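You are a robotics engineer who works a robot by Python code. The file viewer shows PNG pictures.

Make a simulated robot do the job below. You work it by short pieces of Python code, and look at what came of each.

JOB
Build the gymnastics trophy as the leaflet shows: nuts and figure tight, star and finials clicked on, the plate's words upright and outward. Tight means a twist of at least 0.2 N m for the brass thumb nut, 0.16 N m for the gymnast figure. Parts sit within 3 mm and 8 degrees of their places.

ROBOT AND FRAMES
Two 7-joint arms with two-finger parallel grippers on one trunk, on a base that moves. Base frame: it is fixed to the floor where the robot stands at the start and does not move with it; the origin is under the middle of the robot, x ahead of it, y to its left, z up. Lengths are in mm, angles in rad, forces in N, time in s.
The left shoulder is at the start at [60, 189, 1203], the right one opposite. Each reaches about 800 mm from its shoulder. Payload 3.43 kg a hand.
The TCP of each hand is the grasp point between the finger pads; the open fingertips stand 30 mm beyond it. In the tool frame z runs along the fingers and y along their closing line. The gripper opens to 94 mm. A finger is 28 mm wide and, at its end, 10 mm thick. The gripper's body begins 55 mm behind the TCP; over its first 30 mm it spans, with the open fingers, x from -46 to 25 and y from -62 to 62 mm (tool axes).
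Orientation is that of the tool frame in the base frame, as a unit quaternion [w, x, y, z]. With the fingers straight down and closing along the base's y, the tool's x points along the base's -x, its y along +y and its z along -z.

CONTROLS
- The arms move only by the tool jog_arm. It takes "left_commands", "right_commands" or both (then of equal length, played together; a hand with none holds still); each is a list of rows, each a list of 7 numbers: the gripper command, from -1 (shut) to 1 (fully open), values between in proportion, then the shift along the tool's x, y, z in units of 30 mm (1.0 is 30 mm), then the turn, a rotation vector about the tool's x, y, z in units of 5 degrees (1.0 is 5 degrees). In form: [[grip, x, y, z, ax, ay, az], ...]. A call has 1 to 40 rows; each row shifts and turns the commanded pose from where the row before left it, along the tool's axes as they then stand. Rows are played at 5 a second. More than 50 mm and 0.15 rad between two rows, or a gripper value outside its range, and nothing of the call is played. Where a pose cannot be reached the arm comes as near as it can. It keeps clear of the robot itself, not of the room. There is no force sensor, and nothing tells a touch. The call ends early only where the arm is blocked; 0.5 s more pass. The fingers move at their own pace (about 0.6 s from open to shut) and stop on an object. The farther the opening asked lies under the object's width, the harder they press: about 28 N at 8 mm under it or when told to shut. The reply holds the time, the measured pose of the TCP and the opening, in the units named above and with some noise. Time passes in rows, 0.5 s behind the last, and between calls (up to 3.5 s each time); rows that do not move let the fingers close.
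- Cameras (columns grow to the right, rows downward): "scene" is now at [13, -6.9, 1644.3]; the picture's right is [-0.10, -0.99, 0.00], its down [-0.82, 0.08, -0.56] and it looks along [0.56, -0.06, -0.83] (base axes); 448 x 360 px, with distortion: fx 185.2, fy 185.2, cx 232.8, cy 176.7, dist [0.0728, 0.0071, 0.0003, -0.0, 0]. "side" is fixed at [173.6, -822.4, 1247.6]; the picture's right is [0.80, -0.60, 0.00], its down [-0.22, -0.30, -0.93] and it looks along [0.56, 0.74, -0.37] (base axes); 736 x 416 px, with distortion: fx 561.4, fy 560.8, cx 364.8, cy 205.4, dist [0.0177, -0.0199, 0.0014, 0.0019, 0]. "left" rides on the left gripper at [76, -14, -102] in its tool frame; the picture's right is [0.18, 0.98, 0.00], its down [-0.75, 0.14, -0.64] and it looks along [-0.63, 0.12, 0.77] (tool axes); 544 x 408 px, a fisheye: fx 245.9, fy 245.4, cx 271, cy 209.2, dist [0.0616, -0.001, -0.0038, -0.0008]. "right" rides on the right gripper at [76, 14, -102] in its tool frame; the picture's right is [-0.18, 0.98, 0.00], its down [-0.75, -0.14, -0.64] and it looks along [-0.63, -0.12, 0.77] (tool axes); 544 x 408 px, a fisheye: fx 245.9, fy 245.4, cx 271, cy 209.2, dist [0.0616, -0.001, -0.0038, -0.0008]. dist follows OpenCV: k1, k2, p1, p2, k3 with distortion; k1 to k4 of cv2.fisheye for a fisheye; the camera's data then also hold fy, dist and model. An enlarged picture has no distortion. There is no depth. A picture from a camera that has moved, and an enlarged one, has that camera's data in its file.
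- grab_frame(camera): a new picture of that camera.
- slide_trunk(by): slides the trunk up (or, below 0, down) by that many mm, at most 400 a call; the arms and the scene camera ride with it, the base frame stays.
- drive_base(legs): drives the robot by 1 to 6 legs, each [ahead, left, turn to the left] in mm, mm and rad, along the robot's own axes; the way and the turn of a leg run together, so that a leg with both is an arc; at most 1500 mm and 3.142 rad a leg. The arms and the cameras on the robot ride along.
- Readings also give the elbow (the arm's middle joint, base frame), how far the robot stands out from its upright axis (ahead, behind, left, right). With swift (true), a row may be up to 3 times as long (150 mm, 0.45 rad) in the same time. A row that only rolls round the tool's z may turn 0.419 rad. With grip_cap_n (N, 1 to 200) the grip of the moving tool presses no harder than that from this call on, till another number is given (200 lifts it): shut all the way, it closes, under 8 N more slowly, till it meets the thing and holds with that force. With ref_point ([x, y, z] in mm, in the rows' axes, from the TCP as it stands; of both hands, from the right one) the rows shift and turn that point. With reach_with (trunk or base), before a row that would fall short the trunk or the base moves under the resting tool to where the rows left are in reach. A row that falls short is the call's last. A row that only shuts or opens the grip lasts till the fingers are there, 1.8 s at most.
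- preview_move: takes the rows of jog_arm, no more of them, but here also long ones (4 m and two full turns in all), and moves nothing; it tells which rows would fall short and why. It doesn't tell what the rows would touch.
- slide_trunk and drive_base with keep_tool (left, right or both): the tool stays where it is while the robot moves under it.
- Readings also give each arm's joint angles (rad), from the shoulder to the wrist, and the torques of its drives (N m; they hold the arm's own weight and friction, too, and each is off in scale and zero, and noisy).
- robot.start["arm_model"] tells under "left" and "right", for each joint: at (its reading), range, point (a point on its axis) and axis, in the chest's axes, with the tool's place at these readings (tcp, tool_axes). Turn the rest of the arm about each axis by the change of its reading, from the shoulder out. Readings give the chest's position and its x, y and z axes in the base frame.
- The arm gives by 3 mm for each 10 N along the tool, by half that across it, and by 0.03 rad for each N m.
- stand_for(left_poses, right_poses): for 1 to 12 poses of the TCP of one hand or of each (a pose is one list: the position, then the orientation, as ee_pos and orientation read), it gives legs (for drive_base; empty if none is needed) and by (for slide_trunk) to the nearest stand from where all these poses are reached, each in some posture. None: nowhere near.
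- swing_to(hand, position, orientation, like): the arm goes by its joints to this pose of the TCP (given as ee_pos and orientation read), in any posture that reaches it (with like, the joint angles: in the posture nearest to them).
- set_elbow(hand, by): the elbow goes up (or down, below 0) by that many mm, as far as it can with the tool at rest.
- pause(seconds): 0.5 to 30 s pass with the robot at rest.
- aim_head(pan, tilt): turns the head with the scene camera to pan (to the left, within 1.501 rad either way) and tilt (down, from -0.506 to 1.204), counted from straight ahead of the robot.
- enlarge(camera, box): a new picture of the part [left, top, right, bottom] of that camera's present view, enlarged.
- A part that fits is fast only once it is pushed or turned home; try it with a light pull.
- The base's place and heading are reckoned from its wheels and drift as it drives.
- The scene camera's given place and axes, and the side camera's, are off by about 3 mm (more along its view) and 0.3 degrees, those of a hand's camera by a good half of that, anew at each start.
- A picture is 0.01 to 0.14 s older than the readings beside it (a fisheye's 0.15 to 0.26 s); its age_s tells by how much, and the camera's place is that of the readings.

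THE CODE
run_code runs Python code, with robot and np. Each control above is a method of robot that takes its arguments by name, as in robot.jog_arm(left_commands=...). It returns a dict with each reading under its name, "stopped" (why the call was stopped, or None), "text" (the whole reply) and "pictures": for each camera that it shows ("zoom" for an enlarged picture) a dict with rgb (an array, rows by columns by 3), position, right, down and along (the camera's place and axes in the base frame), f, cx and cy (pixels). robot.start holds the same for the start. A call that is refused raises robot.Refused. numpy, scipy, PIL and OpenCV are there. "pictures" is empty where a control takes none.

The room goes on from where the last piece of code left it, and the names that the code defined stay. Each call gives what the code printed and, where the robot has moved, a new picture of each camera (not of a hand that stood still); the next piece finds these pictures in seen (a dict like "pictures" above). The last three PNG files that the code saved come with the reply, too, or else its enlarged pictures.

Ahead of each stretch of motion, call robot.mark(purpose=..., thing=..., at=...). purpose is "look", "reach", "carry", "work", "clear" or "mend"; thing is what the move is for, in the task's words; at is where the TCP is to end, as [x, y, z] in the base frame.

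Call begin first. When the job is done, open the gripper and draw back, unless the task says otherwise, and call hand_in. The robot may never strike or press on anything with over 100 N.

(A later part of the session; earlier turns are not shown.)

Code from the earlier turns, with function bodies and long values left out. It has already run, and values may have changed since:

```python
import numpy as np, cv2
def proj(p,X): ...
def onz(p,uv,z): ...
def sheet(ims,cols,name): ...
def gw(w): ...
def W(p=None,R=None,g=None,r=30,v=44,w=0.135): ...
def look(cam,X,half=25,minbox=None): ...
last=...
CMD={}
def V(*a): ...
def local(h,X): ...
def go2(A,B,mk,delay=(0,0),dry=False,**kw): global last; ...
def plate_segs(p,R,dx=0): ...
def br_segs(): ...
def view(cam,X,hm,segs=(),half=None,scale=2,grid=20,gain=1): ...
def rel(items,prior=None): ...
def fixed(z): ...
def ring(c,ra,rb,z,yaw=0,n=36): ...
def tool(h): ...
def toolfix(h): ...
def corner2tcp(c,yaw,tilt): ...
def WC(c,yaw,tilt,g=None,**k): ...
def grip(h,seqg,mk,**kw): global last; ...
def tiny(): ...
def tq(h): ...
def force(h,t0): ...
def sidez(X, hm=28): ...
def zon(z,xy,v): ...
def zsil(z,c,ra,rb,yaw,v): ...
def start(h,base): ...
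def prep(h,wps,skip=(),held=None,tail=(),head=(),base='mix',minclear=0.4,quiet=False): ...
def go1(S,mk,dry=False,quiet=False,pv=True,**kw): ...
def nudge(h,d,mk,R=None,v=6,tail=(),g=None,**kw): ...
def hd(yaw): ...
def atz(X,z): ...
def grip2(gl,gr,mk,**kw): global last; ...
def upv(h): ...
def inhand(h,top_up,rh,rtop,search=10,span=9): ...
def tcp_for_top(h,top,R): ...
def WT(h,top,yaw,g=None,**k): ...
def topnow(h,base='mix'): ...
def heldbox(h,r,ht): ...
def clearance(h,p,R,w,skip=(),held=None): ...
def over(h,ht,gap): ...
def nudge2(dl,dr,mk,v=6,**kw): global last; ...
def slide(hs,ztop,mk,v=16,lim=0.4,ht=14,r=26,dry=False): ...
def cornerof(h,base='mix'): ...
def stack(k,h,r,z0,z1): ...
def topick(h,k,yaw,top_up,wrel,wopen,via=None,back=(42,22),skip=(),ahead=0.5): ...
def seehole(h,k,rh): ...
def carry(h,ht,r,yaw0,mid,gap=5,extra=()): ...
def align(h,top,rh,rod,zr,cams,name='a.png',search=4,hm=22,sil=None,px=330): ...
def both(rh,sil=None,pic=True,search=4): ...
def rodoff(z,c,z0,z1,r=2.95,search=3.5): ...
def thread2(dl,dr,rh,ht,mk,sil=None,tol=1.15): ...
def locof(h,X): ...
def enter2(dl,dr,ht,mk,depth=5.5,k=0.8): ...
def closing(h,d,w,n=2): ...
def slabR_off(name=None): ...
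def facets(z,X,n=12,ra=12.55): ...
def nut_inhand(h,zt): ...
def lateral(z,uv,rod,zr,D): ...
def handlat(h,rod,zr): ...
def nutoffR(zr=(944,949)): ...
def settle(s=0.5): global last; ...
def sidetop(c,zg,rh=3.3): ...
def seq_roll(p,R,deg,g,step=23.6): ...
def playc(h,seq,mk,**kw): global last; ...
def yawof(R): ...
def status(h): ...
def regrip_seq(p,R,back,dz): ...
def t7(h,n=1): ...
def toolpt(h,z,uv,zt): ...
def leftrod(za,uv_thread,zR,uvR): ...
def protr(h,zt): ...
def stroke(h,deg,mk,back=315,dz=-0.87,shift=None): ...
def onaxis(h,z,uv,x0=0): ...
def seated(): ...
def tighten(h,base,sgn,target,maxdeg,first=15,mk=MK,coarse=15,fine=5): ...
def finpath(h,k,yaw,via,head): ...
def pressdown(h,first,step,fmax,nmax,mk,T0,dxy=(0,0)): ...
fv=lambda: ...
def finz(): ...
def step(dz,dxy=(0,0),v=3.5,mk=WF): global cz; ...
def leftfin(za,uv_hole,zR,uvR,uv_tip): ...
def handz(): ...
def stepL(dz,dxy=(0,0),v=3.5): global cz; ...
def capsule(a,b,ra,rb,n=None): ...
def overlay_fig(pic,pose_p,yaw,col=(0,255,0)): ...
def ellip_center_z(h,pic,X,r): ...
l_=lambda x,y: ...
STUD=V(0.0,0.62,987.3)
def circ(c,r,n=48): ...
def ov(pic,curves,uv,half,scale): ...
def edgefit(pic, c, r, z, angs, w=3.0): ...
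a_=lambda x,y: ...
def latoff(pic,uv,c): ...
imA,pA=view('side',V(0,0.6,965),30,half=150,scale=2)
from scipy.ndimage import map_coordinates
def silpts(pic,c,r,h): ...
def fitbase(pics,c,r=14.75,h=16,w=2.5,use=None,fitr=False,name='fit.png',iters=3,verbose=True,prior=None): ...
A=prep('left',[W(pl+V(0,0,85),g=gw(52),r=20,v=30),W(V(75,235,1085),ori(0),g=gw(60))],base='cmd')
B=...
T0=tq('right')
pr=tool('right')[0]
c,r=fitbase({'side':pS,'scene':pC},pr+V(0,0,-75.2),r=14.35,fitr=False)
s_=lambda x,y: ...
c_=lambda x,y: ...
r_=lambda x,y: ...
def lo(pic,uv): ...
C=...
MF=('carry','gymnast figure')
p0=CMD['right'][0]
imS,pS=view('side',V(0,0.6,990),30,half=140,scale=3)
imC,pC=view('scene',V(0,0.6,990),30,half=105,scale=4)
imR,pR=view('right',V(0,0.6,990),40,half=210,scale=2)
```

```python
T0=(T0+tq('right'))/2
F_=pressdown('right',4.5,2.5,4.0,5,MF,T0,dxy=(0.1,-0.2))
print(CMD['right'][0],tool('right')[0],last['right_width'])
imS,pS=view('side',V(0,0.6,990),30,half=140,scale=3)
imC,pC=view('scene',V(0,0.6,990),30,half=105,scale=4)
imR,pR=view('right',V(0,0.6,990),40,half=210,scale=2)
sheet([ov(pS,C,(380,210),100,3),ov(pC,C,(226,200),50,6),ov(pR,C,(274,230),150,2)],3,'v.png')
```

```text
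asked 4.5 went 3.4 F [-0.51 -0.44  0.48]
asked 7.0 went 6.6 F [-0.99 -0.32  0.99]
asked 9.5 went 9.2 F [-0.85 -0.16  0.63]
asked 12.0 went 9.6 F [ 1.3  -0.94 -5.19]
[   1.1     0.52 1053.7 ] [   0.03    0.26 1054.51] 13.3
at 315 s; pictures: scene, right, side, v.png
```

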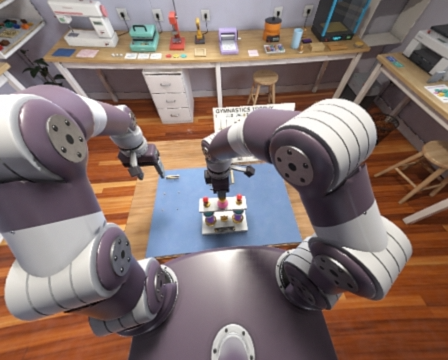

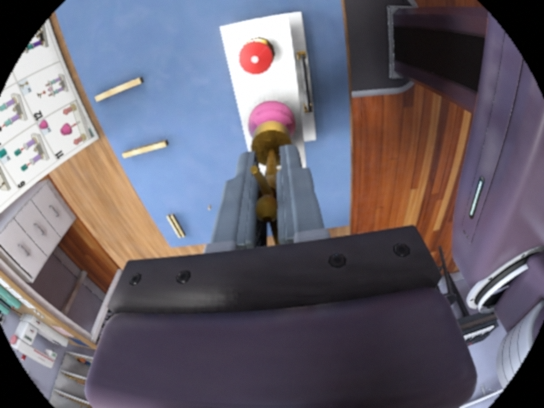

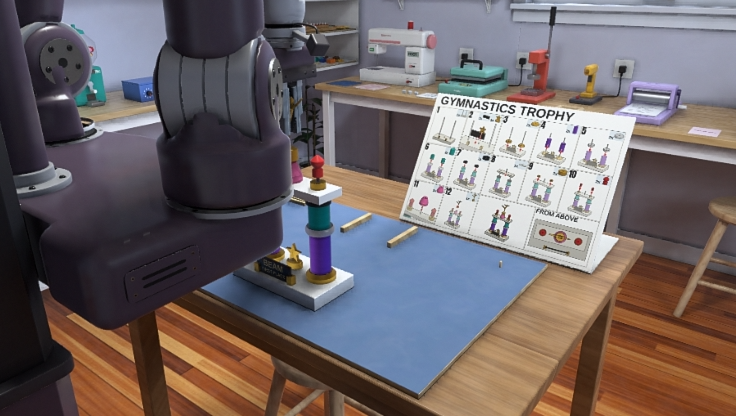

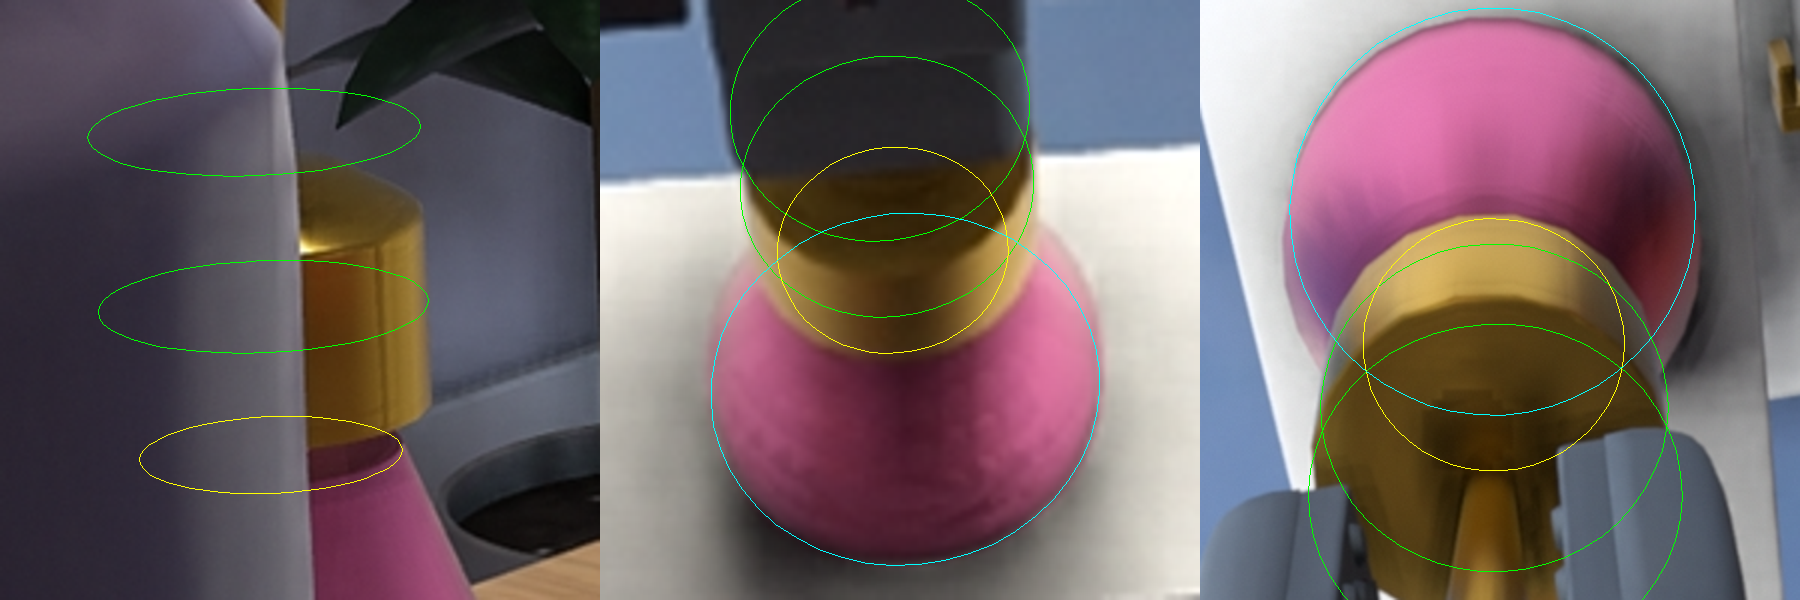

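```python
WG=('work','gymnast figure')
def botz(pic=None,guess=979.5):
    # height of the foot's lower rim from the side camera
    pic=pic or look('side',V(0,0.6,985),30)
    rgb=pic['rgb'].astype(float); G=(rgb[...,1]-rgb[...,2])/(rgb.sum(2)+30); out=[]
    o=pic['position']; a0=np.arctan2(o[1],o[0])
    for da in (30,36,42,48,54):
        a=a0+np.radians(da); zs=np.linspace(guess-3,guess+3,121)
        X=np.array([V(14.85*np.cos(a),0.62+14.85*np.sin(a),z) for z in zs]); uv=proj(pic,X)
        from scipy.ndimage import gaussian_filter1d
        g=gaussian_filter1d(np.gradient(map_coordinates(G,[uv[:,1],uv[:,0]],order=1)),3); out.append(zs[g.argmax()])
    return round(float(np.median(out)),2),round(float(np.std(out)),2)
print('before',botz())
p,R=CMD['right']
playc('right',seq_roll(p,R,180,gw(9)),WG); status('right')
print('after',botz(),force('right',T0))
imS,pS=view('side',V(0,0.6,1000),40,half=150,scale=2)
imC,pC=view('scene',V(0,0.6,990),30,half=120,scale=2.5)
imR,pR=view('right',V(0,0.6,1020),50,half=200,scale=1.5)
sheet([imS,imC,imR],3,'v.png')
```

```text
before (979.5, 0.09)
right z 1054.4 xy [-0.27  0.51] yaw -89.9 (cmd -90.0) w 13.3 q7 2.176 tq [ 0.72 -7.98 -8.63 -3.27 -0.09 -0.31  0.19] t 316.9
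after (978.9, 0.09) [ 1.55 -0.64 -3.59]
at 317 s; pictures: scene, right, side, v.png
```

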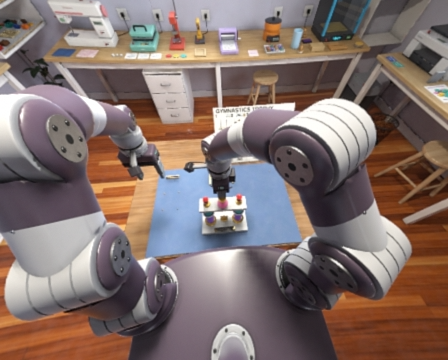

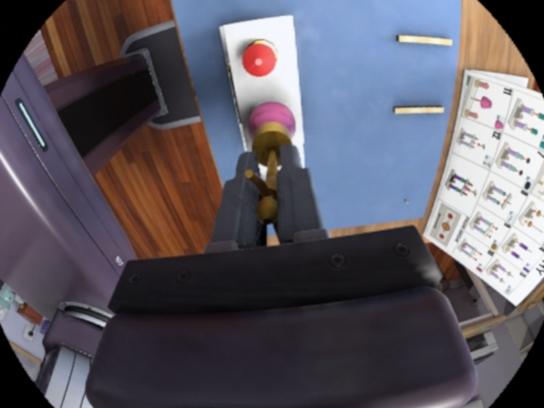

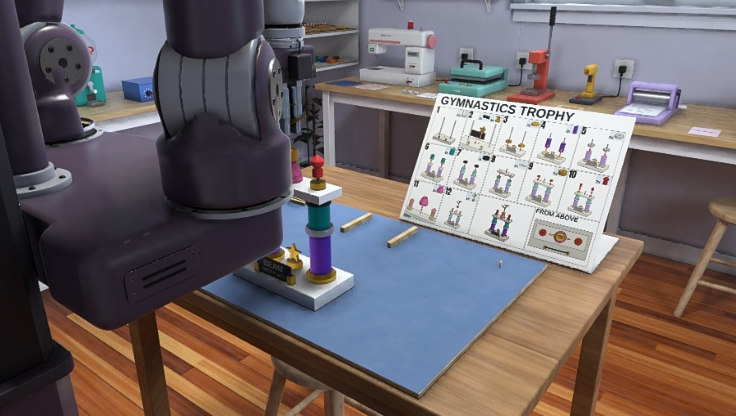

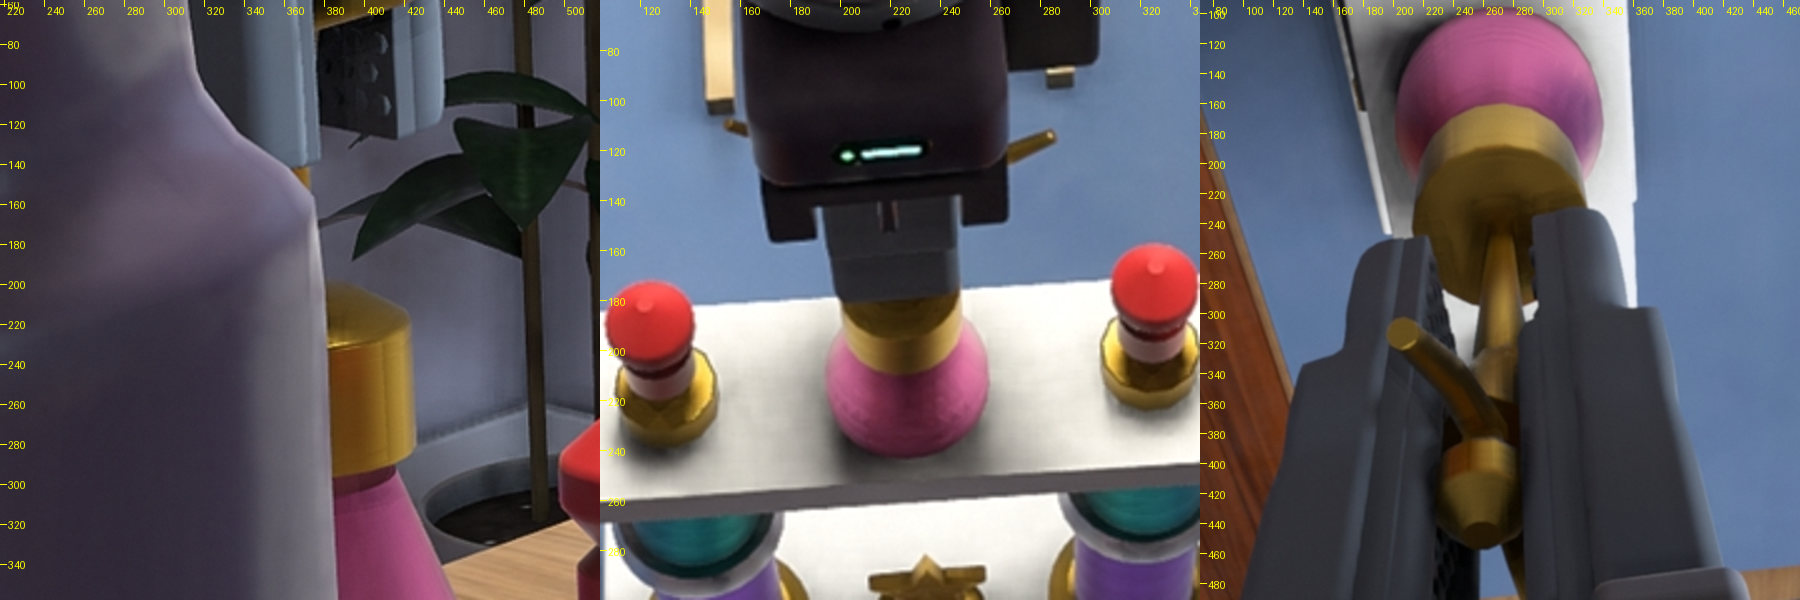

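```python
r_=lambda x,y:(100+(x-1243)/1.5,120+(y-44)/1.5)
q=toolpt('right',pR,r_(1402,333),-26.7); print('arm tip in tool',q,'lag deg',np.degrees(np.arctan2(-q[1],q[0])))
GF=gw(9)
def cycle(p,R,fwd=180,back=180,dz=-0.5,g=None):
    g=GF if g is None else g
    s=[(p,R,gw(36))]+seq_roll(p,R,-back,1.0); s[-1]=(s[-1][0],s[-1][1],gw(72)); R2=s[-1][1]; p2=p+V(0,0,dz)
    s+=[(p2,R2,gw(36)),(p2,R2,g)]
    return s+(seq_roll(p2,R2,fwd,g) if fwd else [])
p,R=CMD['right']
s=cycle(p+V(-0.5,0.1,0)*0,R); print(len(s))
playc('right',s,WG); status('right'); NH=2
print('after',botz(guess=978.4),force('right',T0))
def figviews():
    global pS,pC,pR
    imS,pS=view('side',V(0,0.6,1000),40,half=150,scale=2)
    imC,pC=view('scene',V(0,0.6,990),30,half=120,scale=2.5)
    imR,pR=view('right',V(0,0.6,1020),50,half=200,scale=1.5)
    sheet([imS,imC,imR],3,'v.png')
figviews()
```

```text
arm tip in tool [ 32.08  -2.46 -26.7 ] lag deg 4.385732621195804
19
right z 1051.8 xy [1.32 0.41] yaw -90.1 (cmd -90.0) w 12.9 q7 2.176 tq [-2.24 -9.55 -9.74 -3.67  0.61 -0.08  0.27] t 322.2
after (978.5, 0.07) [-4.52  5.26  1.35]
at 322 s; pictures: scene, side, v.png
```

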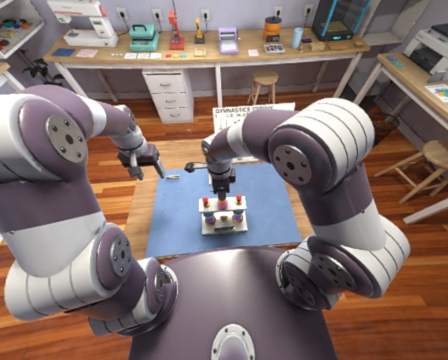

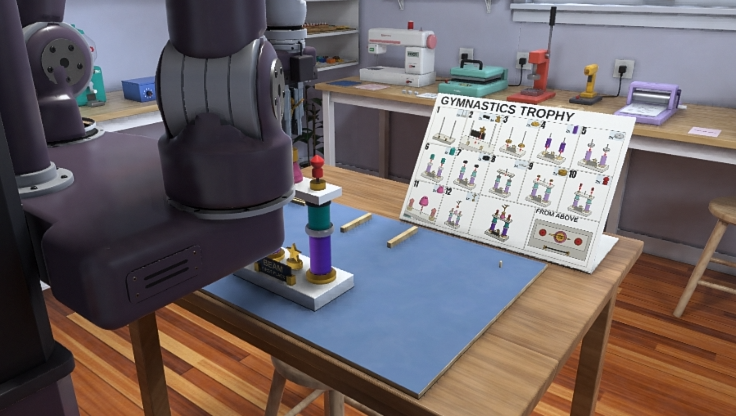

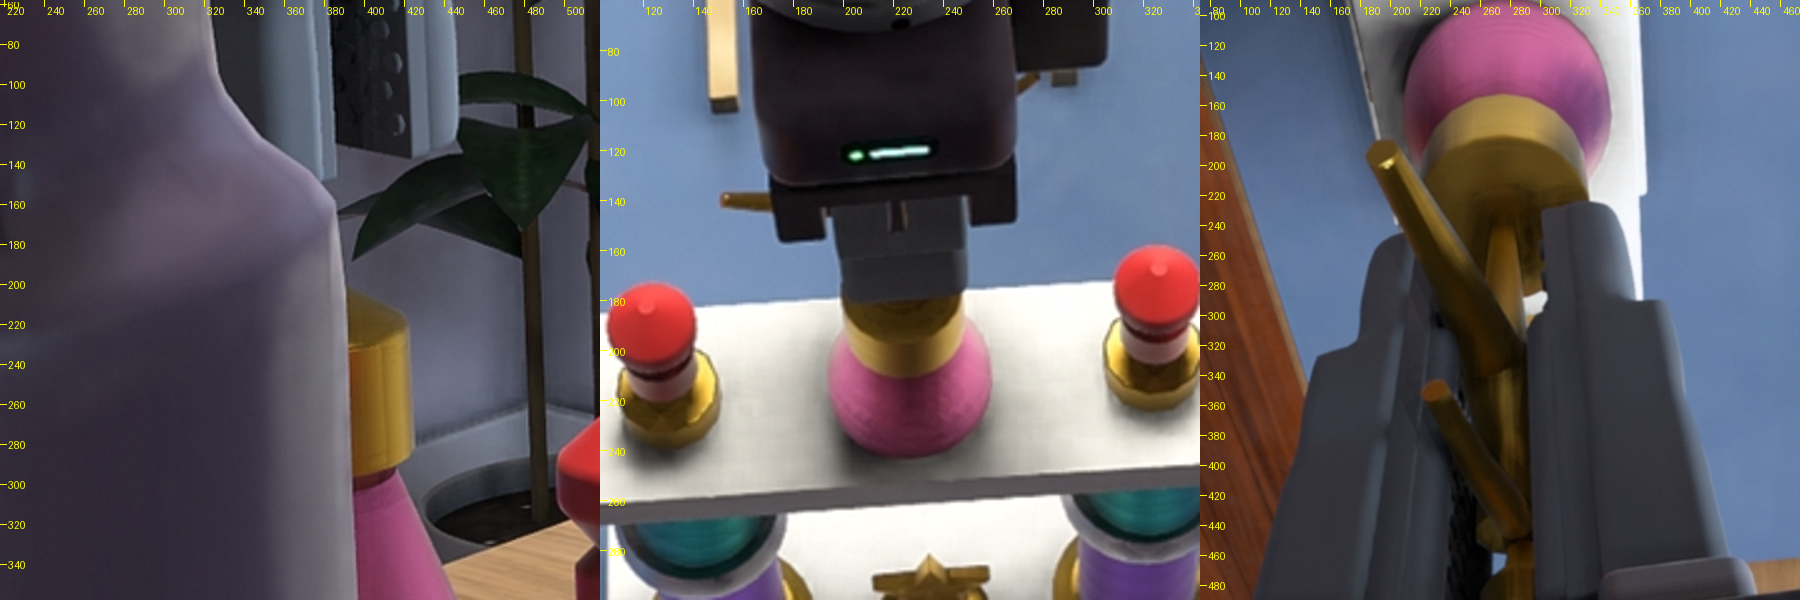

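```python
r_=lambda x,y:(100+(x-1240)/1.5,120+(y-45)/1.5)
zb=tool('right')[0][2]-978.5; print('foot below TCP',zb)
for zb in (74.0,75.0):
    a=toolpt('right',pR,r_(1383,153),zb-76.2); b=toolpt('right',pR,r_(1437,389),zb-93.1)
    print(zb,'leg',a,'armL',b,np.degrees(np.arctan2(-a[1],a[0])),np.degrees(np.arctan2(-b[1],b[0])))
cR,_=fitbase({'right':pR,'side':pS,'scene':pC},V(0,0.6,978.5),r=14.4,name='fit.png')
print(cR-tool('right')[0], CMD['right'][0], last['right_joint angles'])
imF,pF=view('side',V(0,-30,800),70,half=208,scale=2)
imG,pG=view('scene',V(0,0,900),110,half=180,scale=2.3)
sheet([imF,imG],2,'w.png')
```

```text
foot below TCP 73.33910330009121
74.0 leg [37.92 -5.97 -2.2 ] armL [ 20.04  -3.63 -19.1 ] 8.941460985439852 10.26598599423158
75.0 leg [37.54 -6.16 -1.2 ] armL [ 19.36  -3.83 -18.1 ] 9.32023157631706 11.204637297306652
fit [  0.65   0.97 974.62] 14.4 n 45 med res 0.33
[ -0.67   0.56 -77.22] [   1.1     0.52 1053.2 ] [-0.602, 0.052, 0.494, 1.831, -0.002, 0.766, 2.176]
at 322 s; pictures: fit.png, w.png
```

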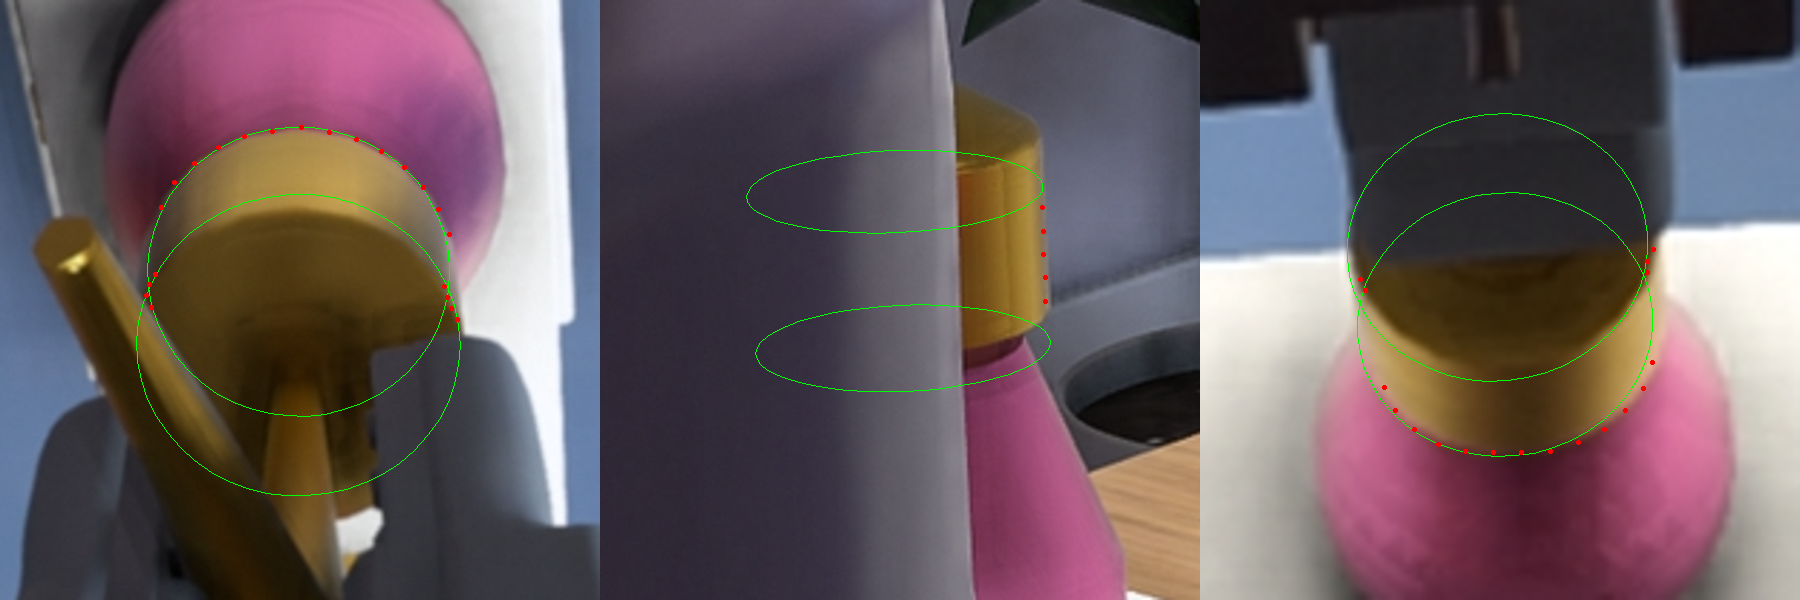

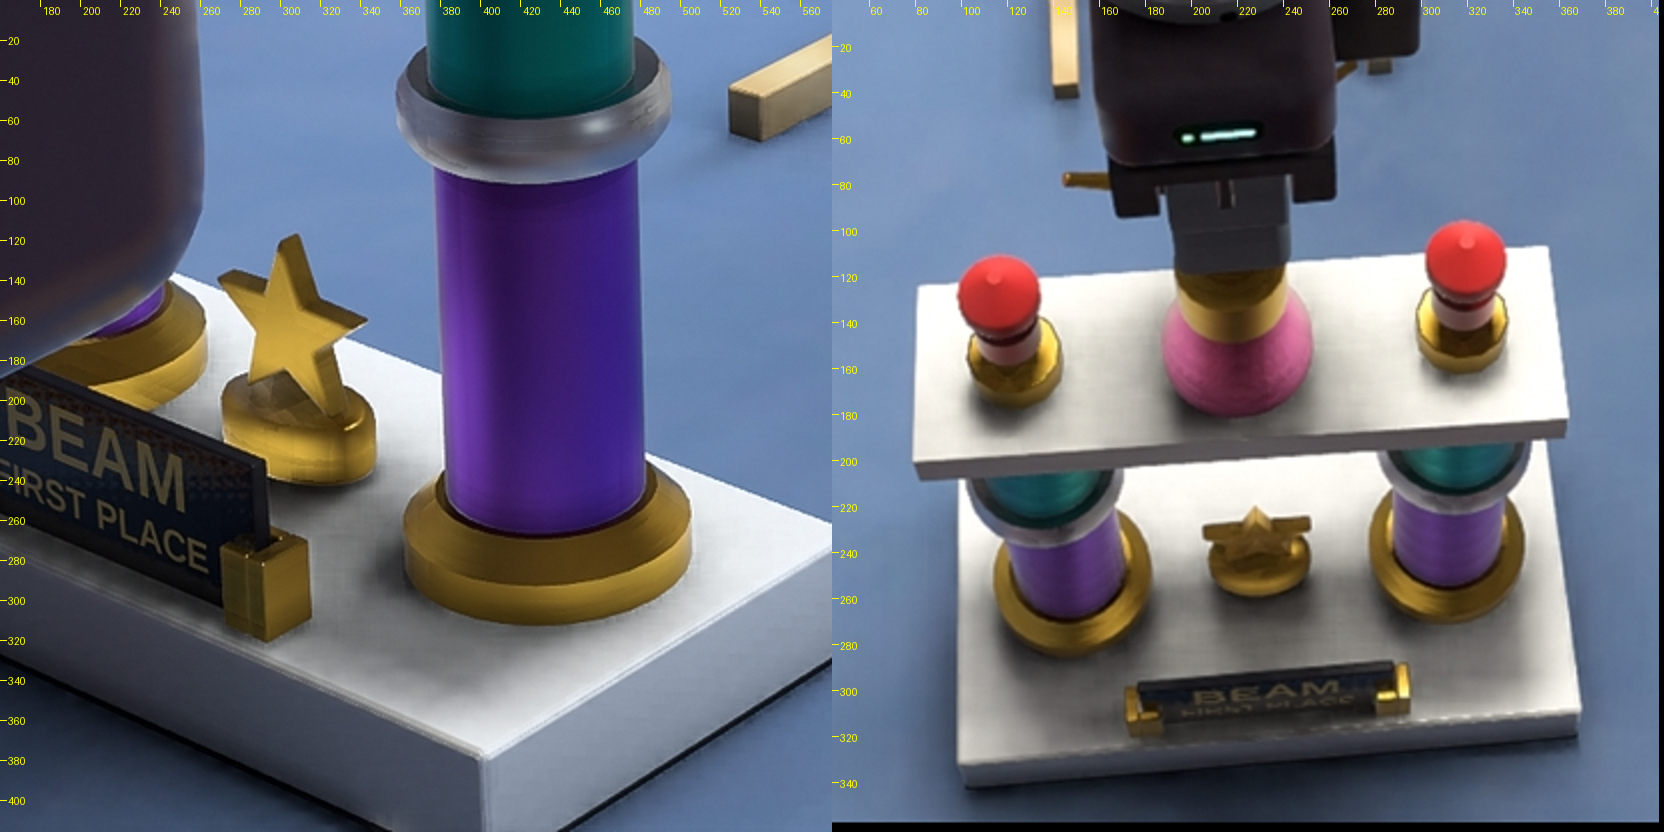

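```python
def cycles(n,shift=V(0,0,0),g=None):
    global NH
    p,R=CMD['right']; s=[]
    for i in range(n):
        c=cycle(p,R,g=g)
        if i==0: c=c[:9]+[(a+shift,b,k) for a,b,k in c[9:]]
        s+=c; p,R=c[-1][:2]
    playc('right',s,WG); NH+=n; status('right')
    print('half turns',NH,'foot',botz(guess=979.5-0.5*NH),'F',force('right',T0))
GF=gw(10.5)
cycles(2,V(0,-0.35,0))
figviews()
```

```text
right z 1051.0 xy [ 1.58 -0.58] yaw -90.1 (cmd -90.0) w 12.8 q7 2.173 tq [ -0.76 -10.35 -10.36  -3.84   0.47   0.25   0.19] t 332.3
half turns 4 foot (977.3, 0.21) F [-3.34  1.32  4.26]
at 332 s; pictures: scene, side, v.png
```

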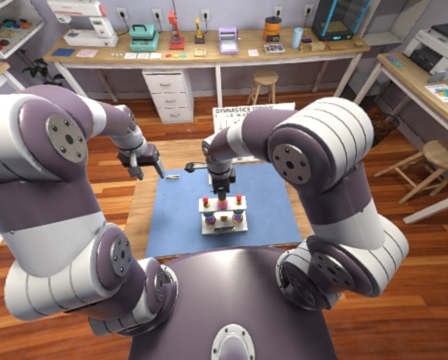

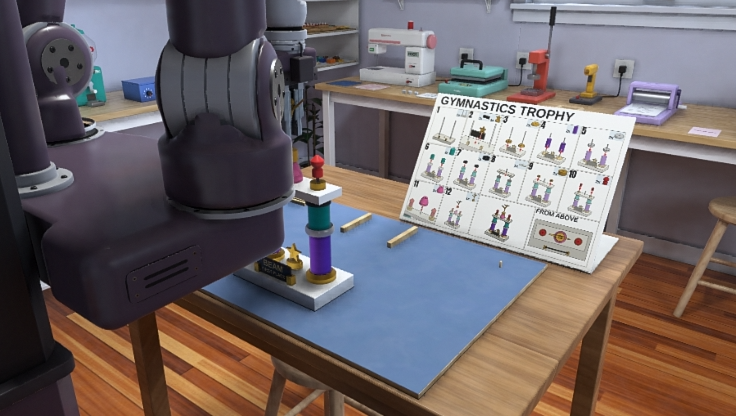

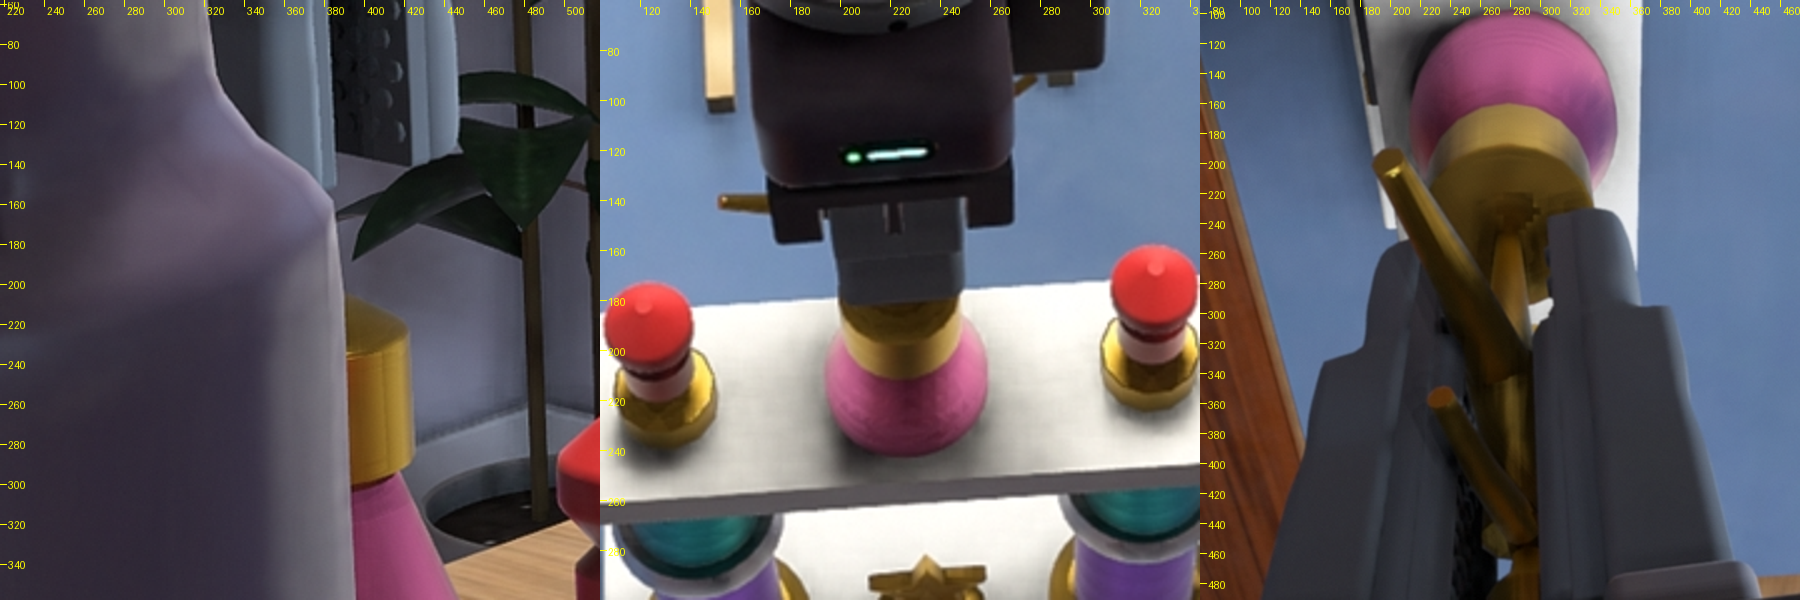

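```python
cycles(2)
if abs(tq('right')[6]-0.21)<0.12: cycles(2)
imS,pS=view('side',V(0,0.6,980),20,half=60,scale=8)
imC,pC=view('scene',V(0,0.6,990),30,half=120,scale=4)
sheet([imS,imC],2,'v.png')
```

```text
right z 1049.6 xy [ 1.19 -0.35] yaw -90.1 (cmd -90.0) w 13.3 q7 2.176 tq [-0.65 -8.76 -9.54 -3.4   0.44  0.41  0.21] t 342.7
half turns 6 foot (976.7, 0.06) F [-2.43  1.56  0.16]
right z 1049.1 xy [ 1.43 -0.06] yaw -90.0 (cmd -90.0) w 13.4 q7 2.171 tq [-1.23 -9.81 -9.08 -2.9   0.22  0.31  0.19] t 352.8
half turns 8 foot (975.65, 0.04) F [-4.99  1.3   2.26]
at 353 s; pictures: scene, side, v.png
```

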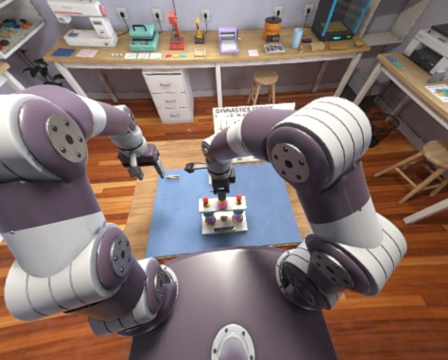

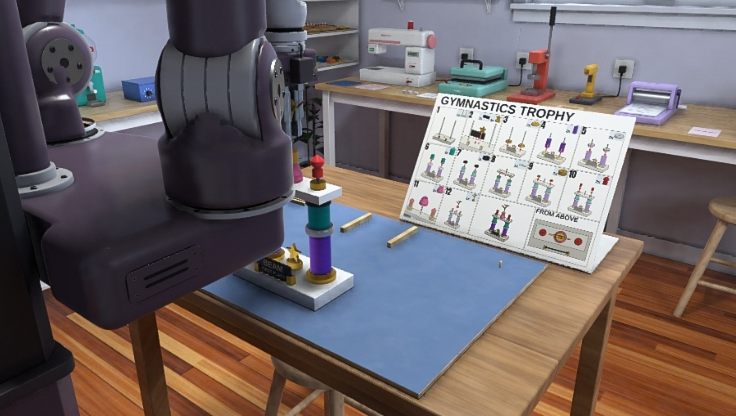

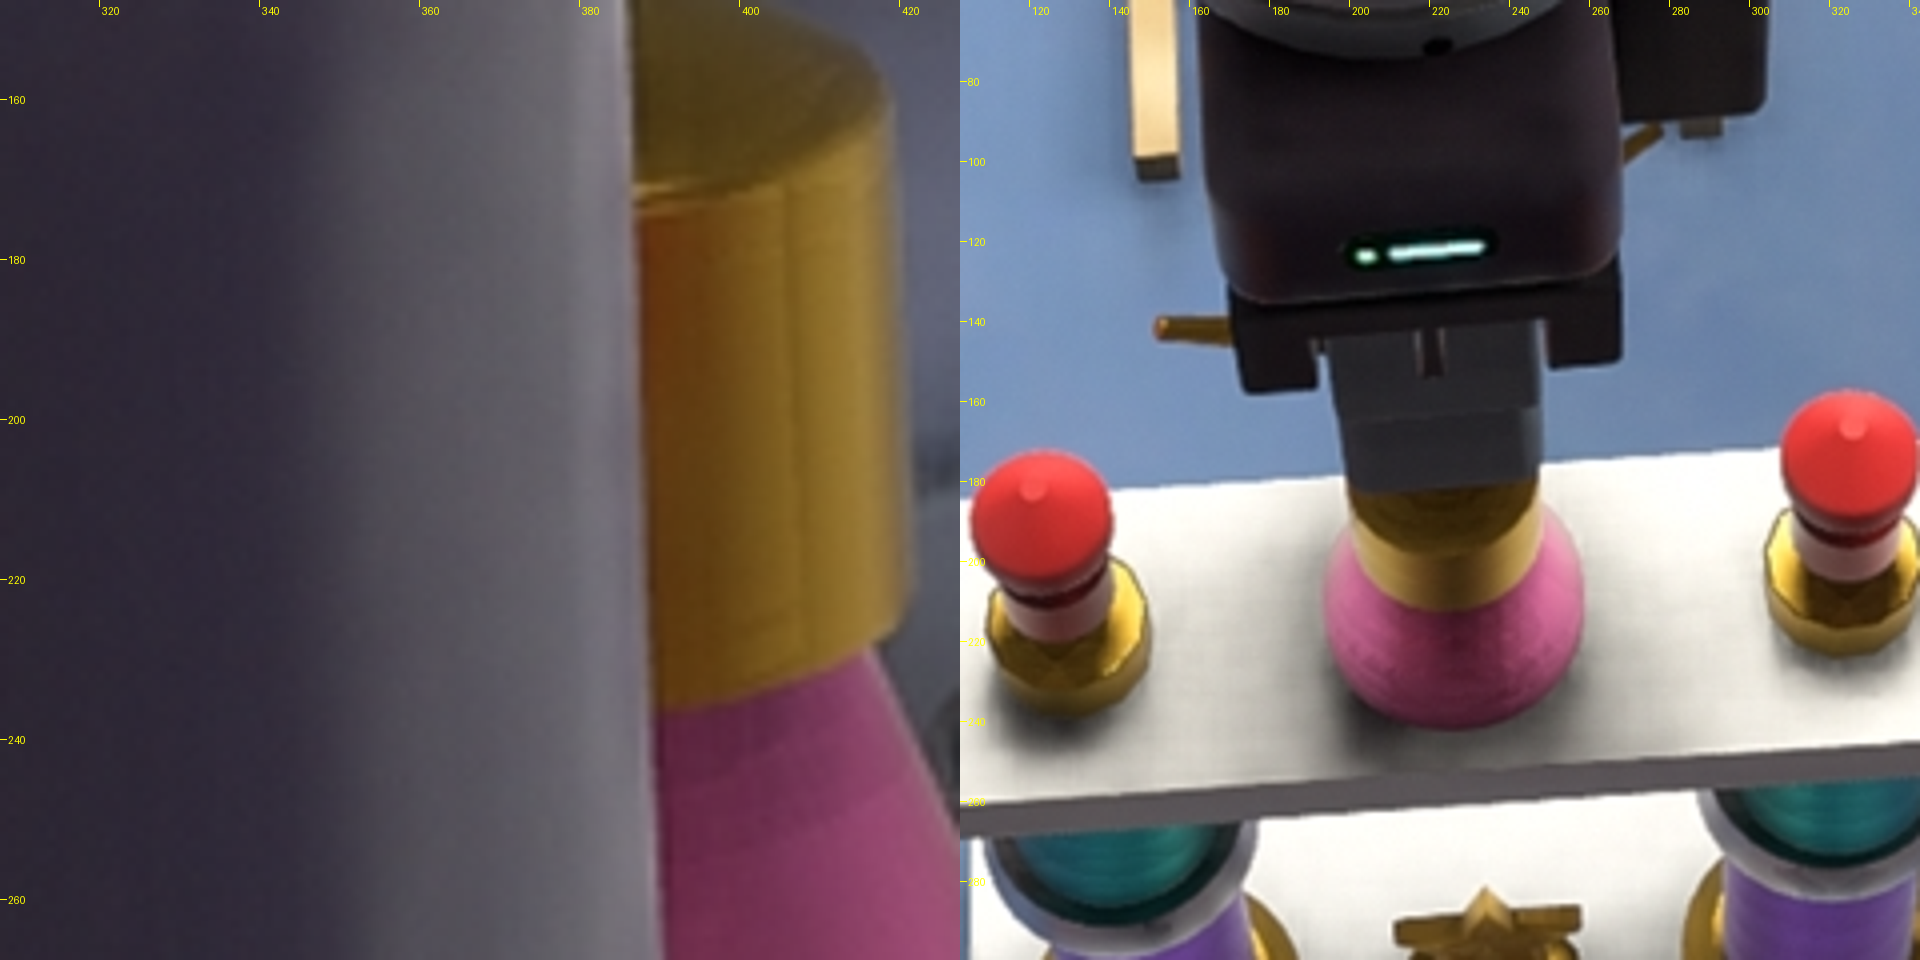

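```python
from scipy.ndimage import gaussian_filter1d
rgb=pA['rgb'].astype(float); o=pA['position']; a0=np.arctan2(o[1],o[0]); res=[]
for da in list(range(-50,51,10))+list(range(130,156,5))+list(range(205,231,5)):
    a=a0+np.radians(da); zs=np.linspace(972.6,976.6,81)
    uv=proj(pA,np.array([V(11.9*np.cos(a),0.62+11.9*np.sin(a),z) for z in zs]))
    v=np.stack([map_coordinates(rgb[...,k],[uv[:,1],uv[:,0]],order=1) for k in range(3)],1)
    g=gaussian_filter1d(np.linalg.norm(np.gradient(v,axis=0),axis=1),3); res.append((da,round(zs[g.argmax()],2)))
print(res)
C2=[(circ(atz(STUD,974.6),11.9),(0,255,0))]
sheet([ov(pA,C2,(366,170),60,8)],1,'v.png')
```

```text
[(-50, np.float64(975.45)), (-40, np.float64(975.5)), (-30, np.float64(975.55)), (-20, np.float64(975.55)), (-10, np.float64(975.3)), (0, np.float64(975.55)), (10, np.float64(976.6)), (20, np.float64(975.6)), (30, np.float64(975.45)), (40, np.float64(975.45)), (50, np.float64(975.5)), (130, np.float64(975.6)), (135, np.float64(975.65)), (140, np.float64(975.65)), (145, np.float64(975.6)), (150, np.float64(975.6)), (155, np.float64(975.6)), (205, np.float64(975.65)), (210, np.float64(975.75)), (215, np.float64(975.75)), (220, np.float64(975.7)), (225, np.float64(975.7)), (230, np.float64(975.75))]
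at 353 s; pictures: v.png
```

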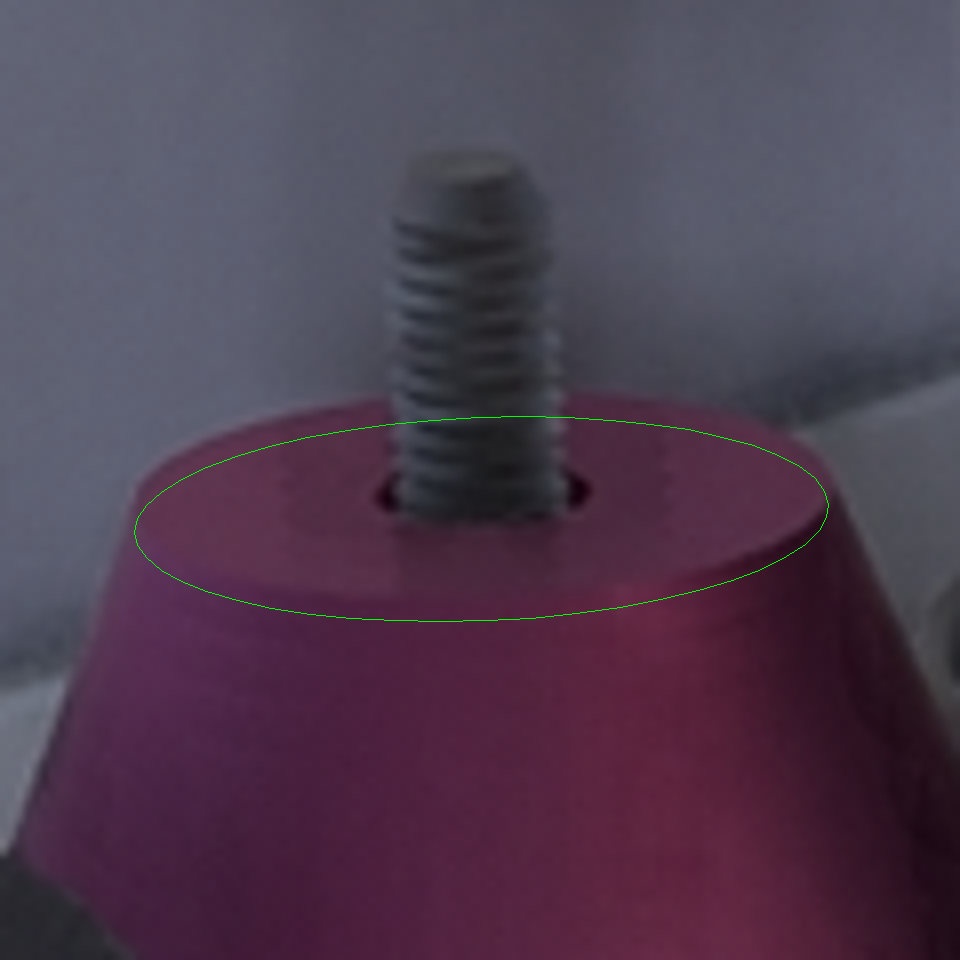

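```python
b0=t7('right',3); print('baseline',b0)
p,R=CMD['right']
playc('right',[(p,R,-1)]+seq_roll(p,R,6,-1),WG); status('right')
print('torque',t7('right',3)-0.21, force('right',T0))
def legview():
    global pR,pC
    imR,pR=view('right',tool('right')[0]+tool('right')[1]@V(30,-4,0),35,half=200,scale=2.4)
    imC,pC=view('scene',V(0,0.6,1040),30,half=100,scale=4.8)
    sheet([imR,imC],2,'v.png')
    print('origin R',proj(pR,tool('right')[0]+tool('right')[1]@V(30,-4,0)),'C',proj(pC,V(0,0.6,1040)))
legview()
```

```text
baseline 0.18999999999999997
right z 1048.8 xy [ 1.15 -0.38] yaw -95.9 (cmd -96.0) w 12.7 q7 2.276 tq [-1.54 -9.31 -9.61 -3.24  0.21  0.11  0.22] t 354.8
torque 0.01999999999999999 [-3.13  2.53  0.74]
origin R [[284.91 301.52]] C [[223.56 179.38]]
at 356 s; pictures: scene, right, side, v.png
```

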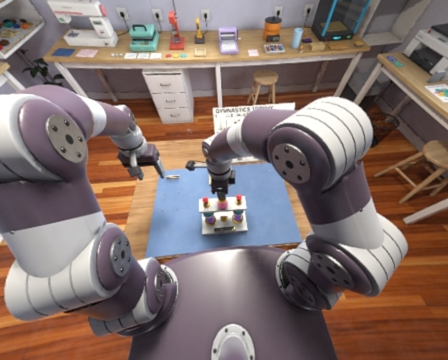

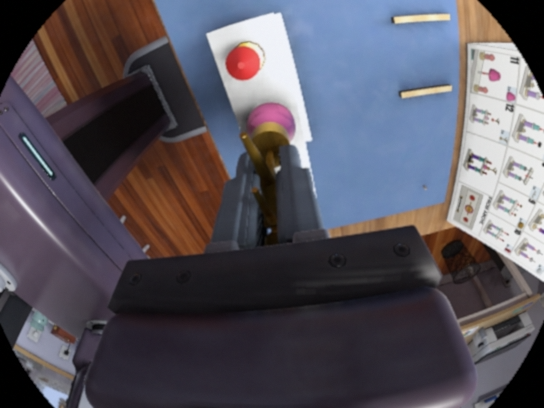

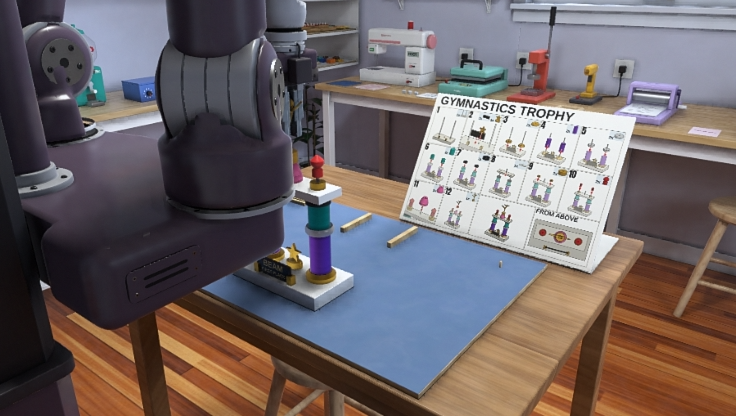

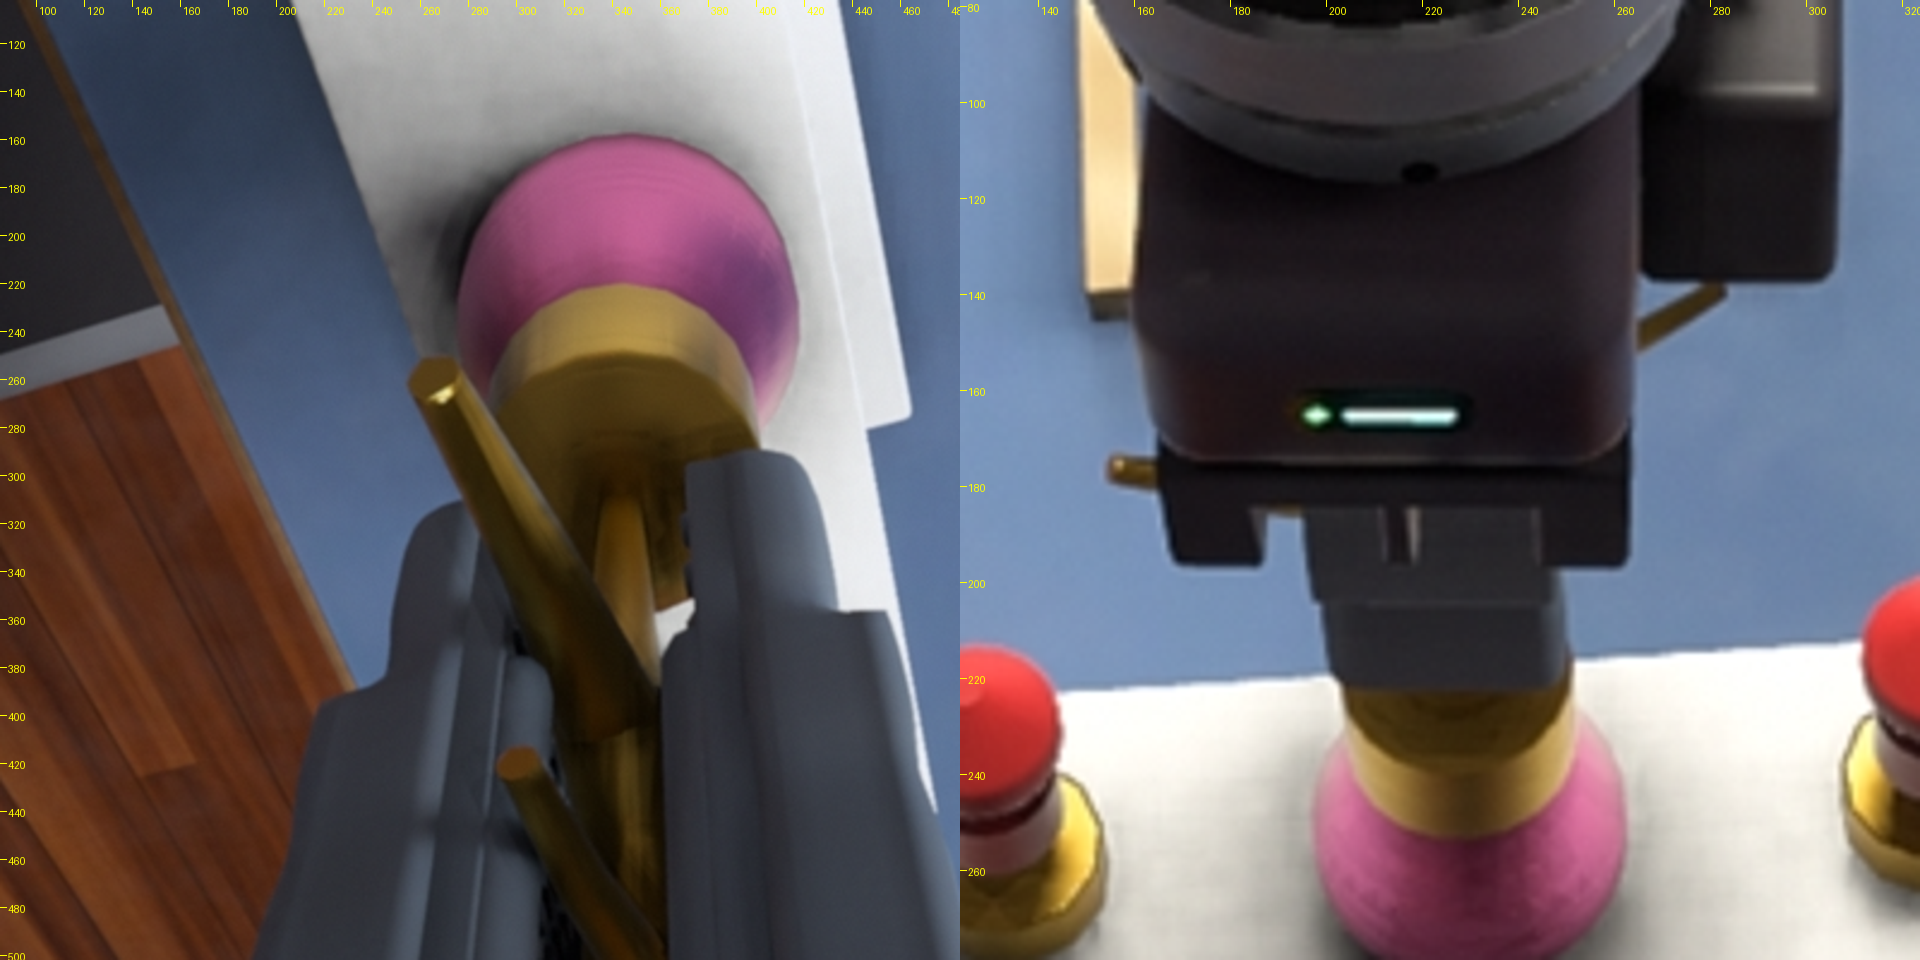

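```python
r_=lambda x,y:(100+(x-36)/2.4,120+(y-44)/2.4)
c_=lambda x,y:(140+(x-1038)/4.8,80+(y-7)/4.8)
a=toolpt('right',pR,r_(434,378),74.3-76.2); print('leg in tool',a,np.degrees(np.arctan2(-a[1],a[0])))
L=onz(pC,c_(1113,470),975.6+76.2); Aa=onz(pC,c_(1722,290),975.6+102.3); print(L,Aa,'heading cw',np.degrees(np.arctan2((L-Aa)[0],(L-Aa)[1])))
LOG=[]
for i in range(4):
    p,R=CMD['right']; playc('right',seq_roll(p,R,8,-1),WG)
    a=tq('right')[6]-0.2
    if a>0.05: a=t7('right',2)-0.2
    LOG.append((round(yawof(CMD['right'][1]),1),round(a,3),last['right_width'],last['right_joint angles'][6])); print(LOG[-1])
    if a>0.09: break
legview()
```

```text
leg in tool [37.36 -5.74 -1.9 ] 8.73143096374817
[  -1.25   38.51 1051.8 ] [   0.48  -33.64 1077.9 ] heading cw -1.368716819942249
(np.float64(-104.0), np.float64(0.0), 12.7, 2.416)
(np.float64(-112.0), np.float64(0.04), 12.7, 2.552)
(np.float64(-120.0), np.float64(0.04), 12.7, 2.695)
(np.float64(-128.0), np.float64(0.04), 12.7, 2.831)
origin R [[283.54 301.75]] C [[223.46 179.21]]
at 358 s; pictures: scene, right, side, v.png
```

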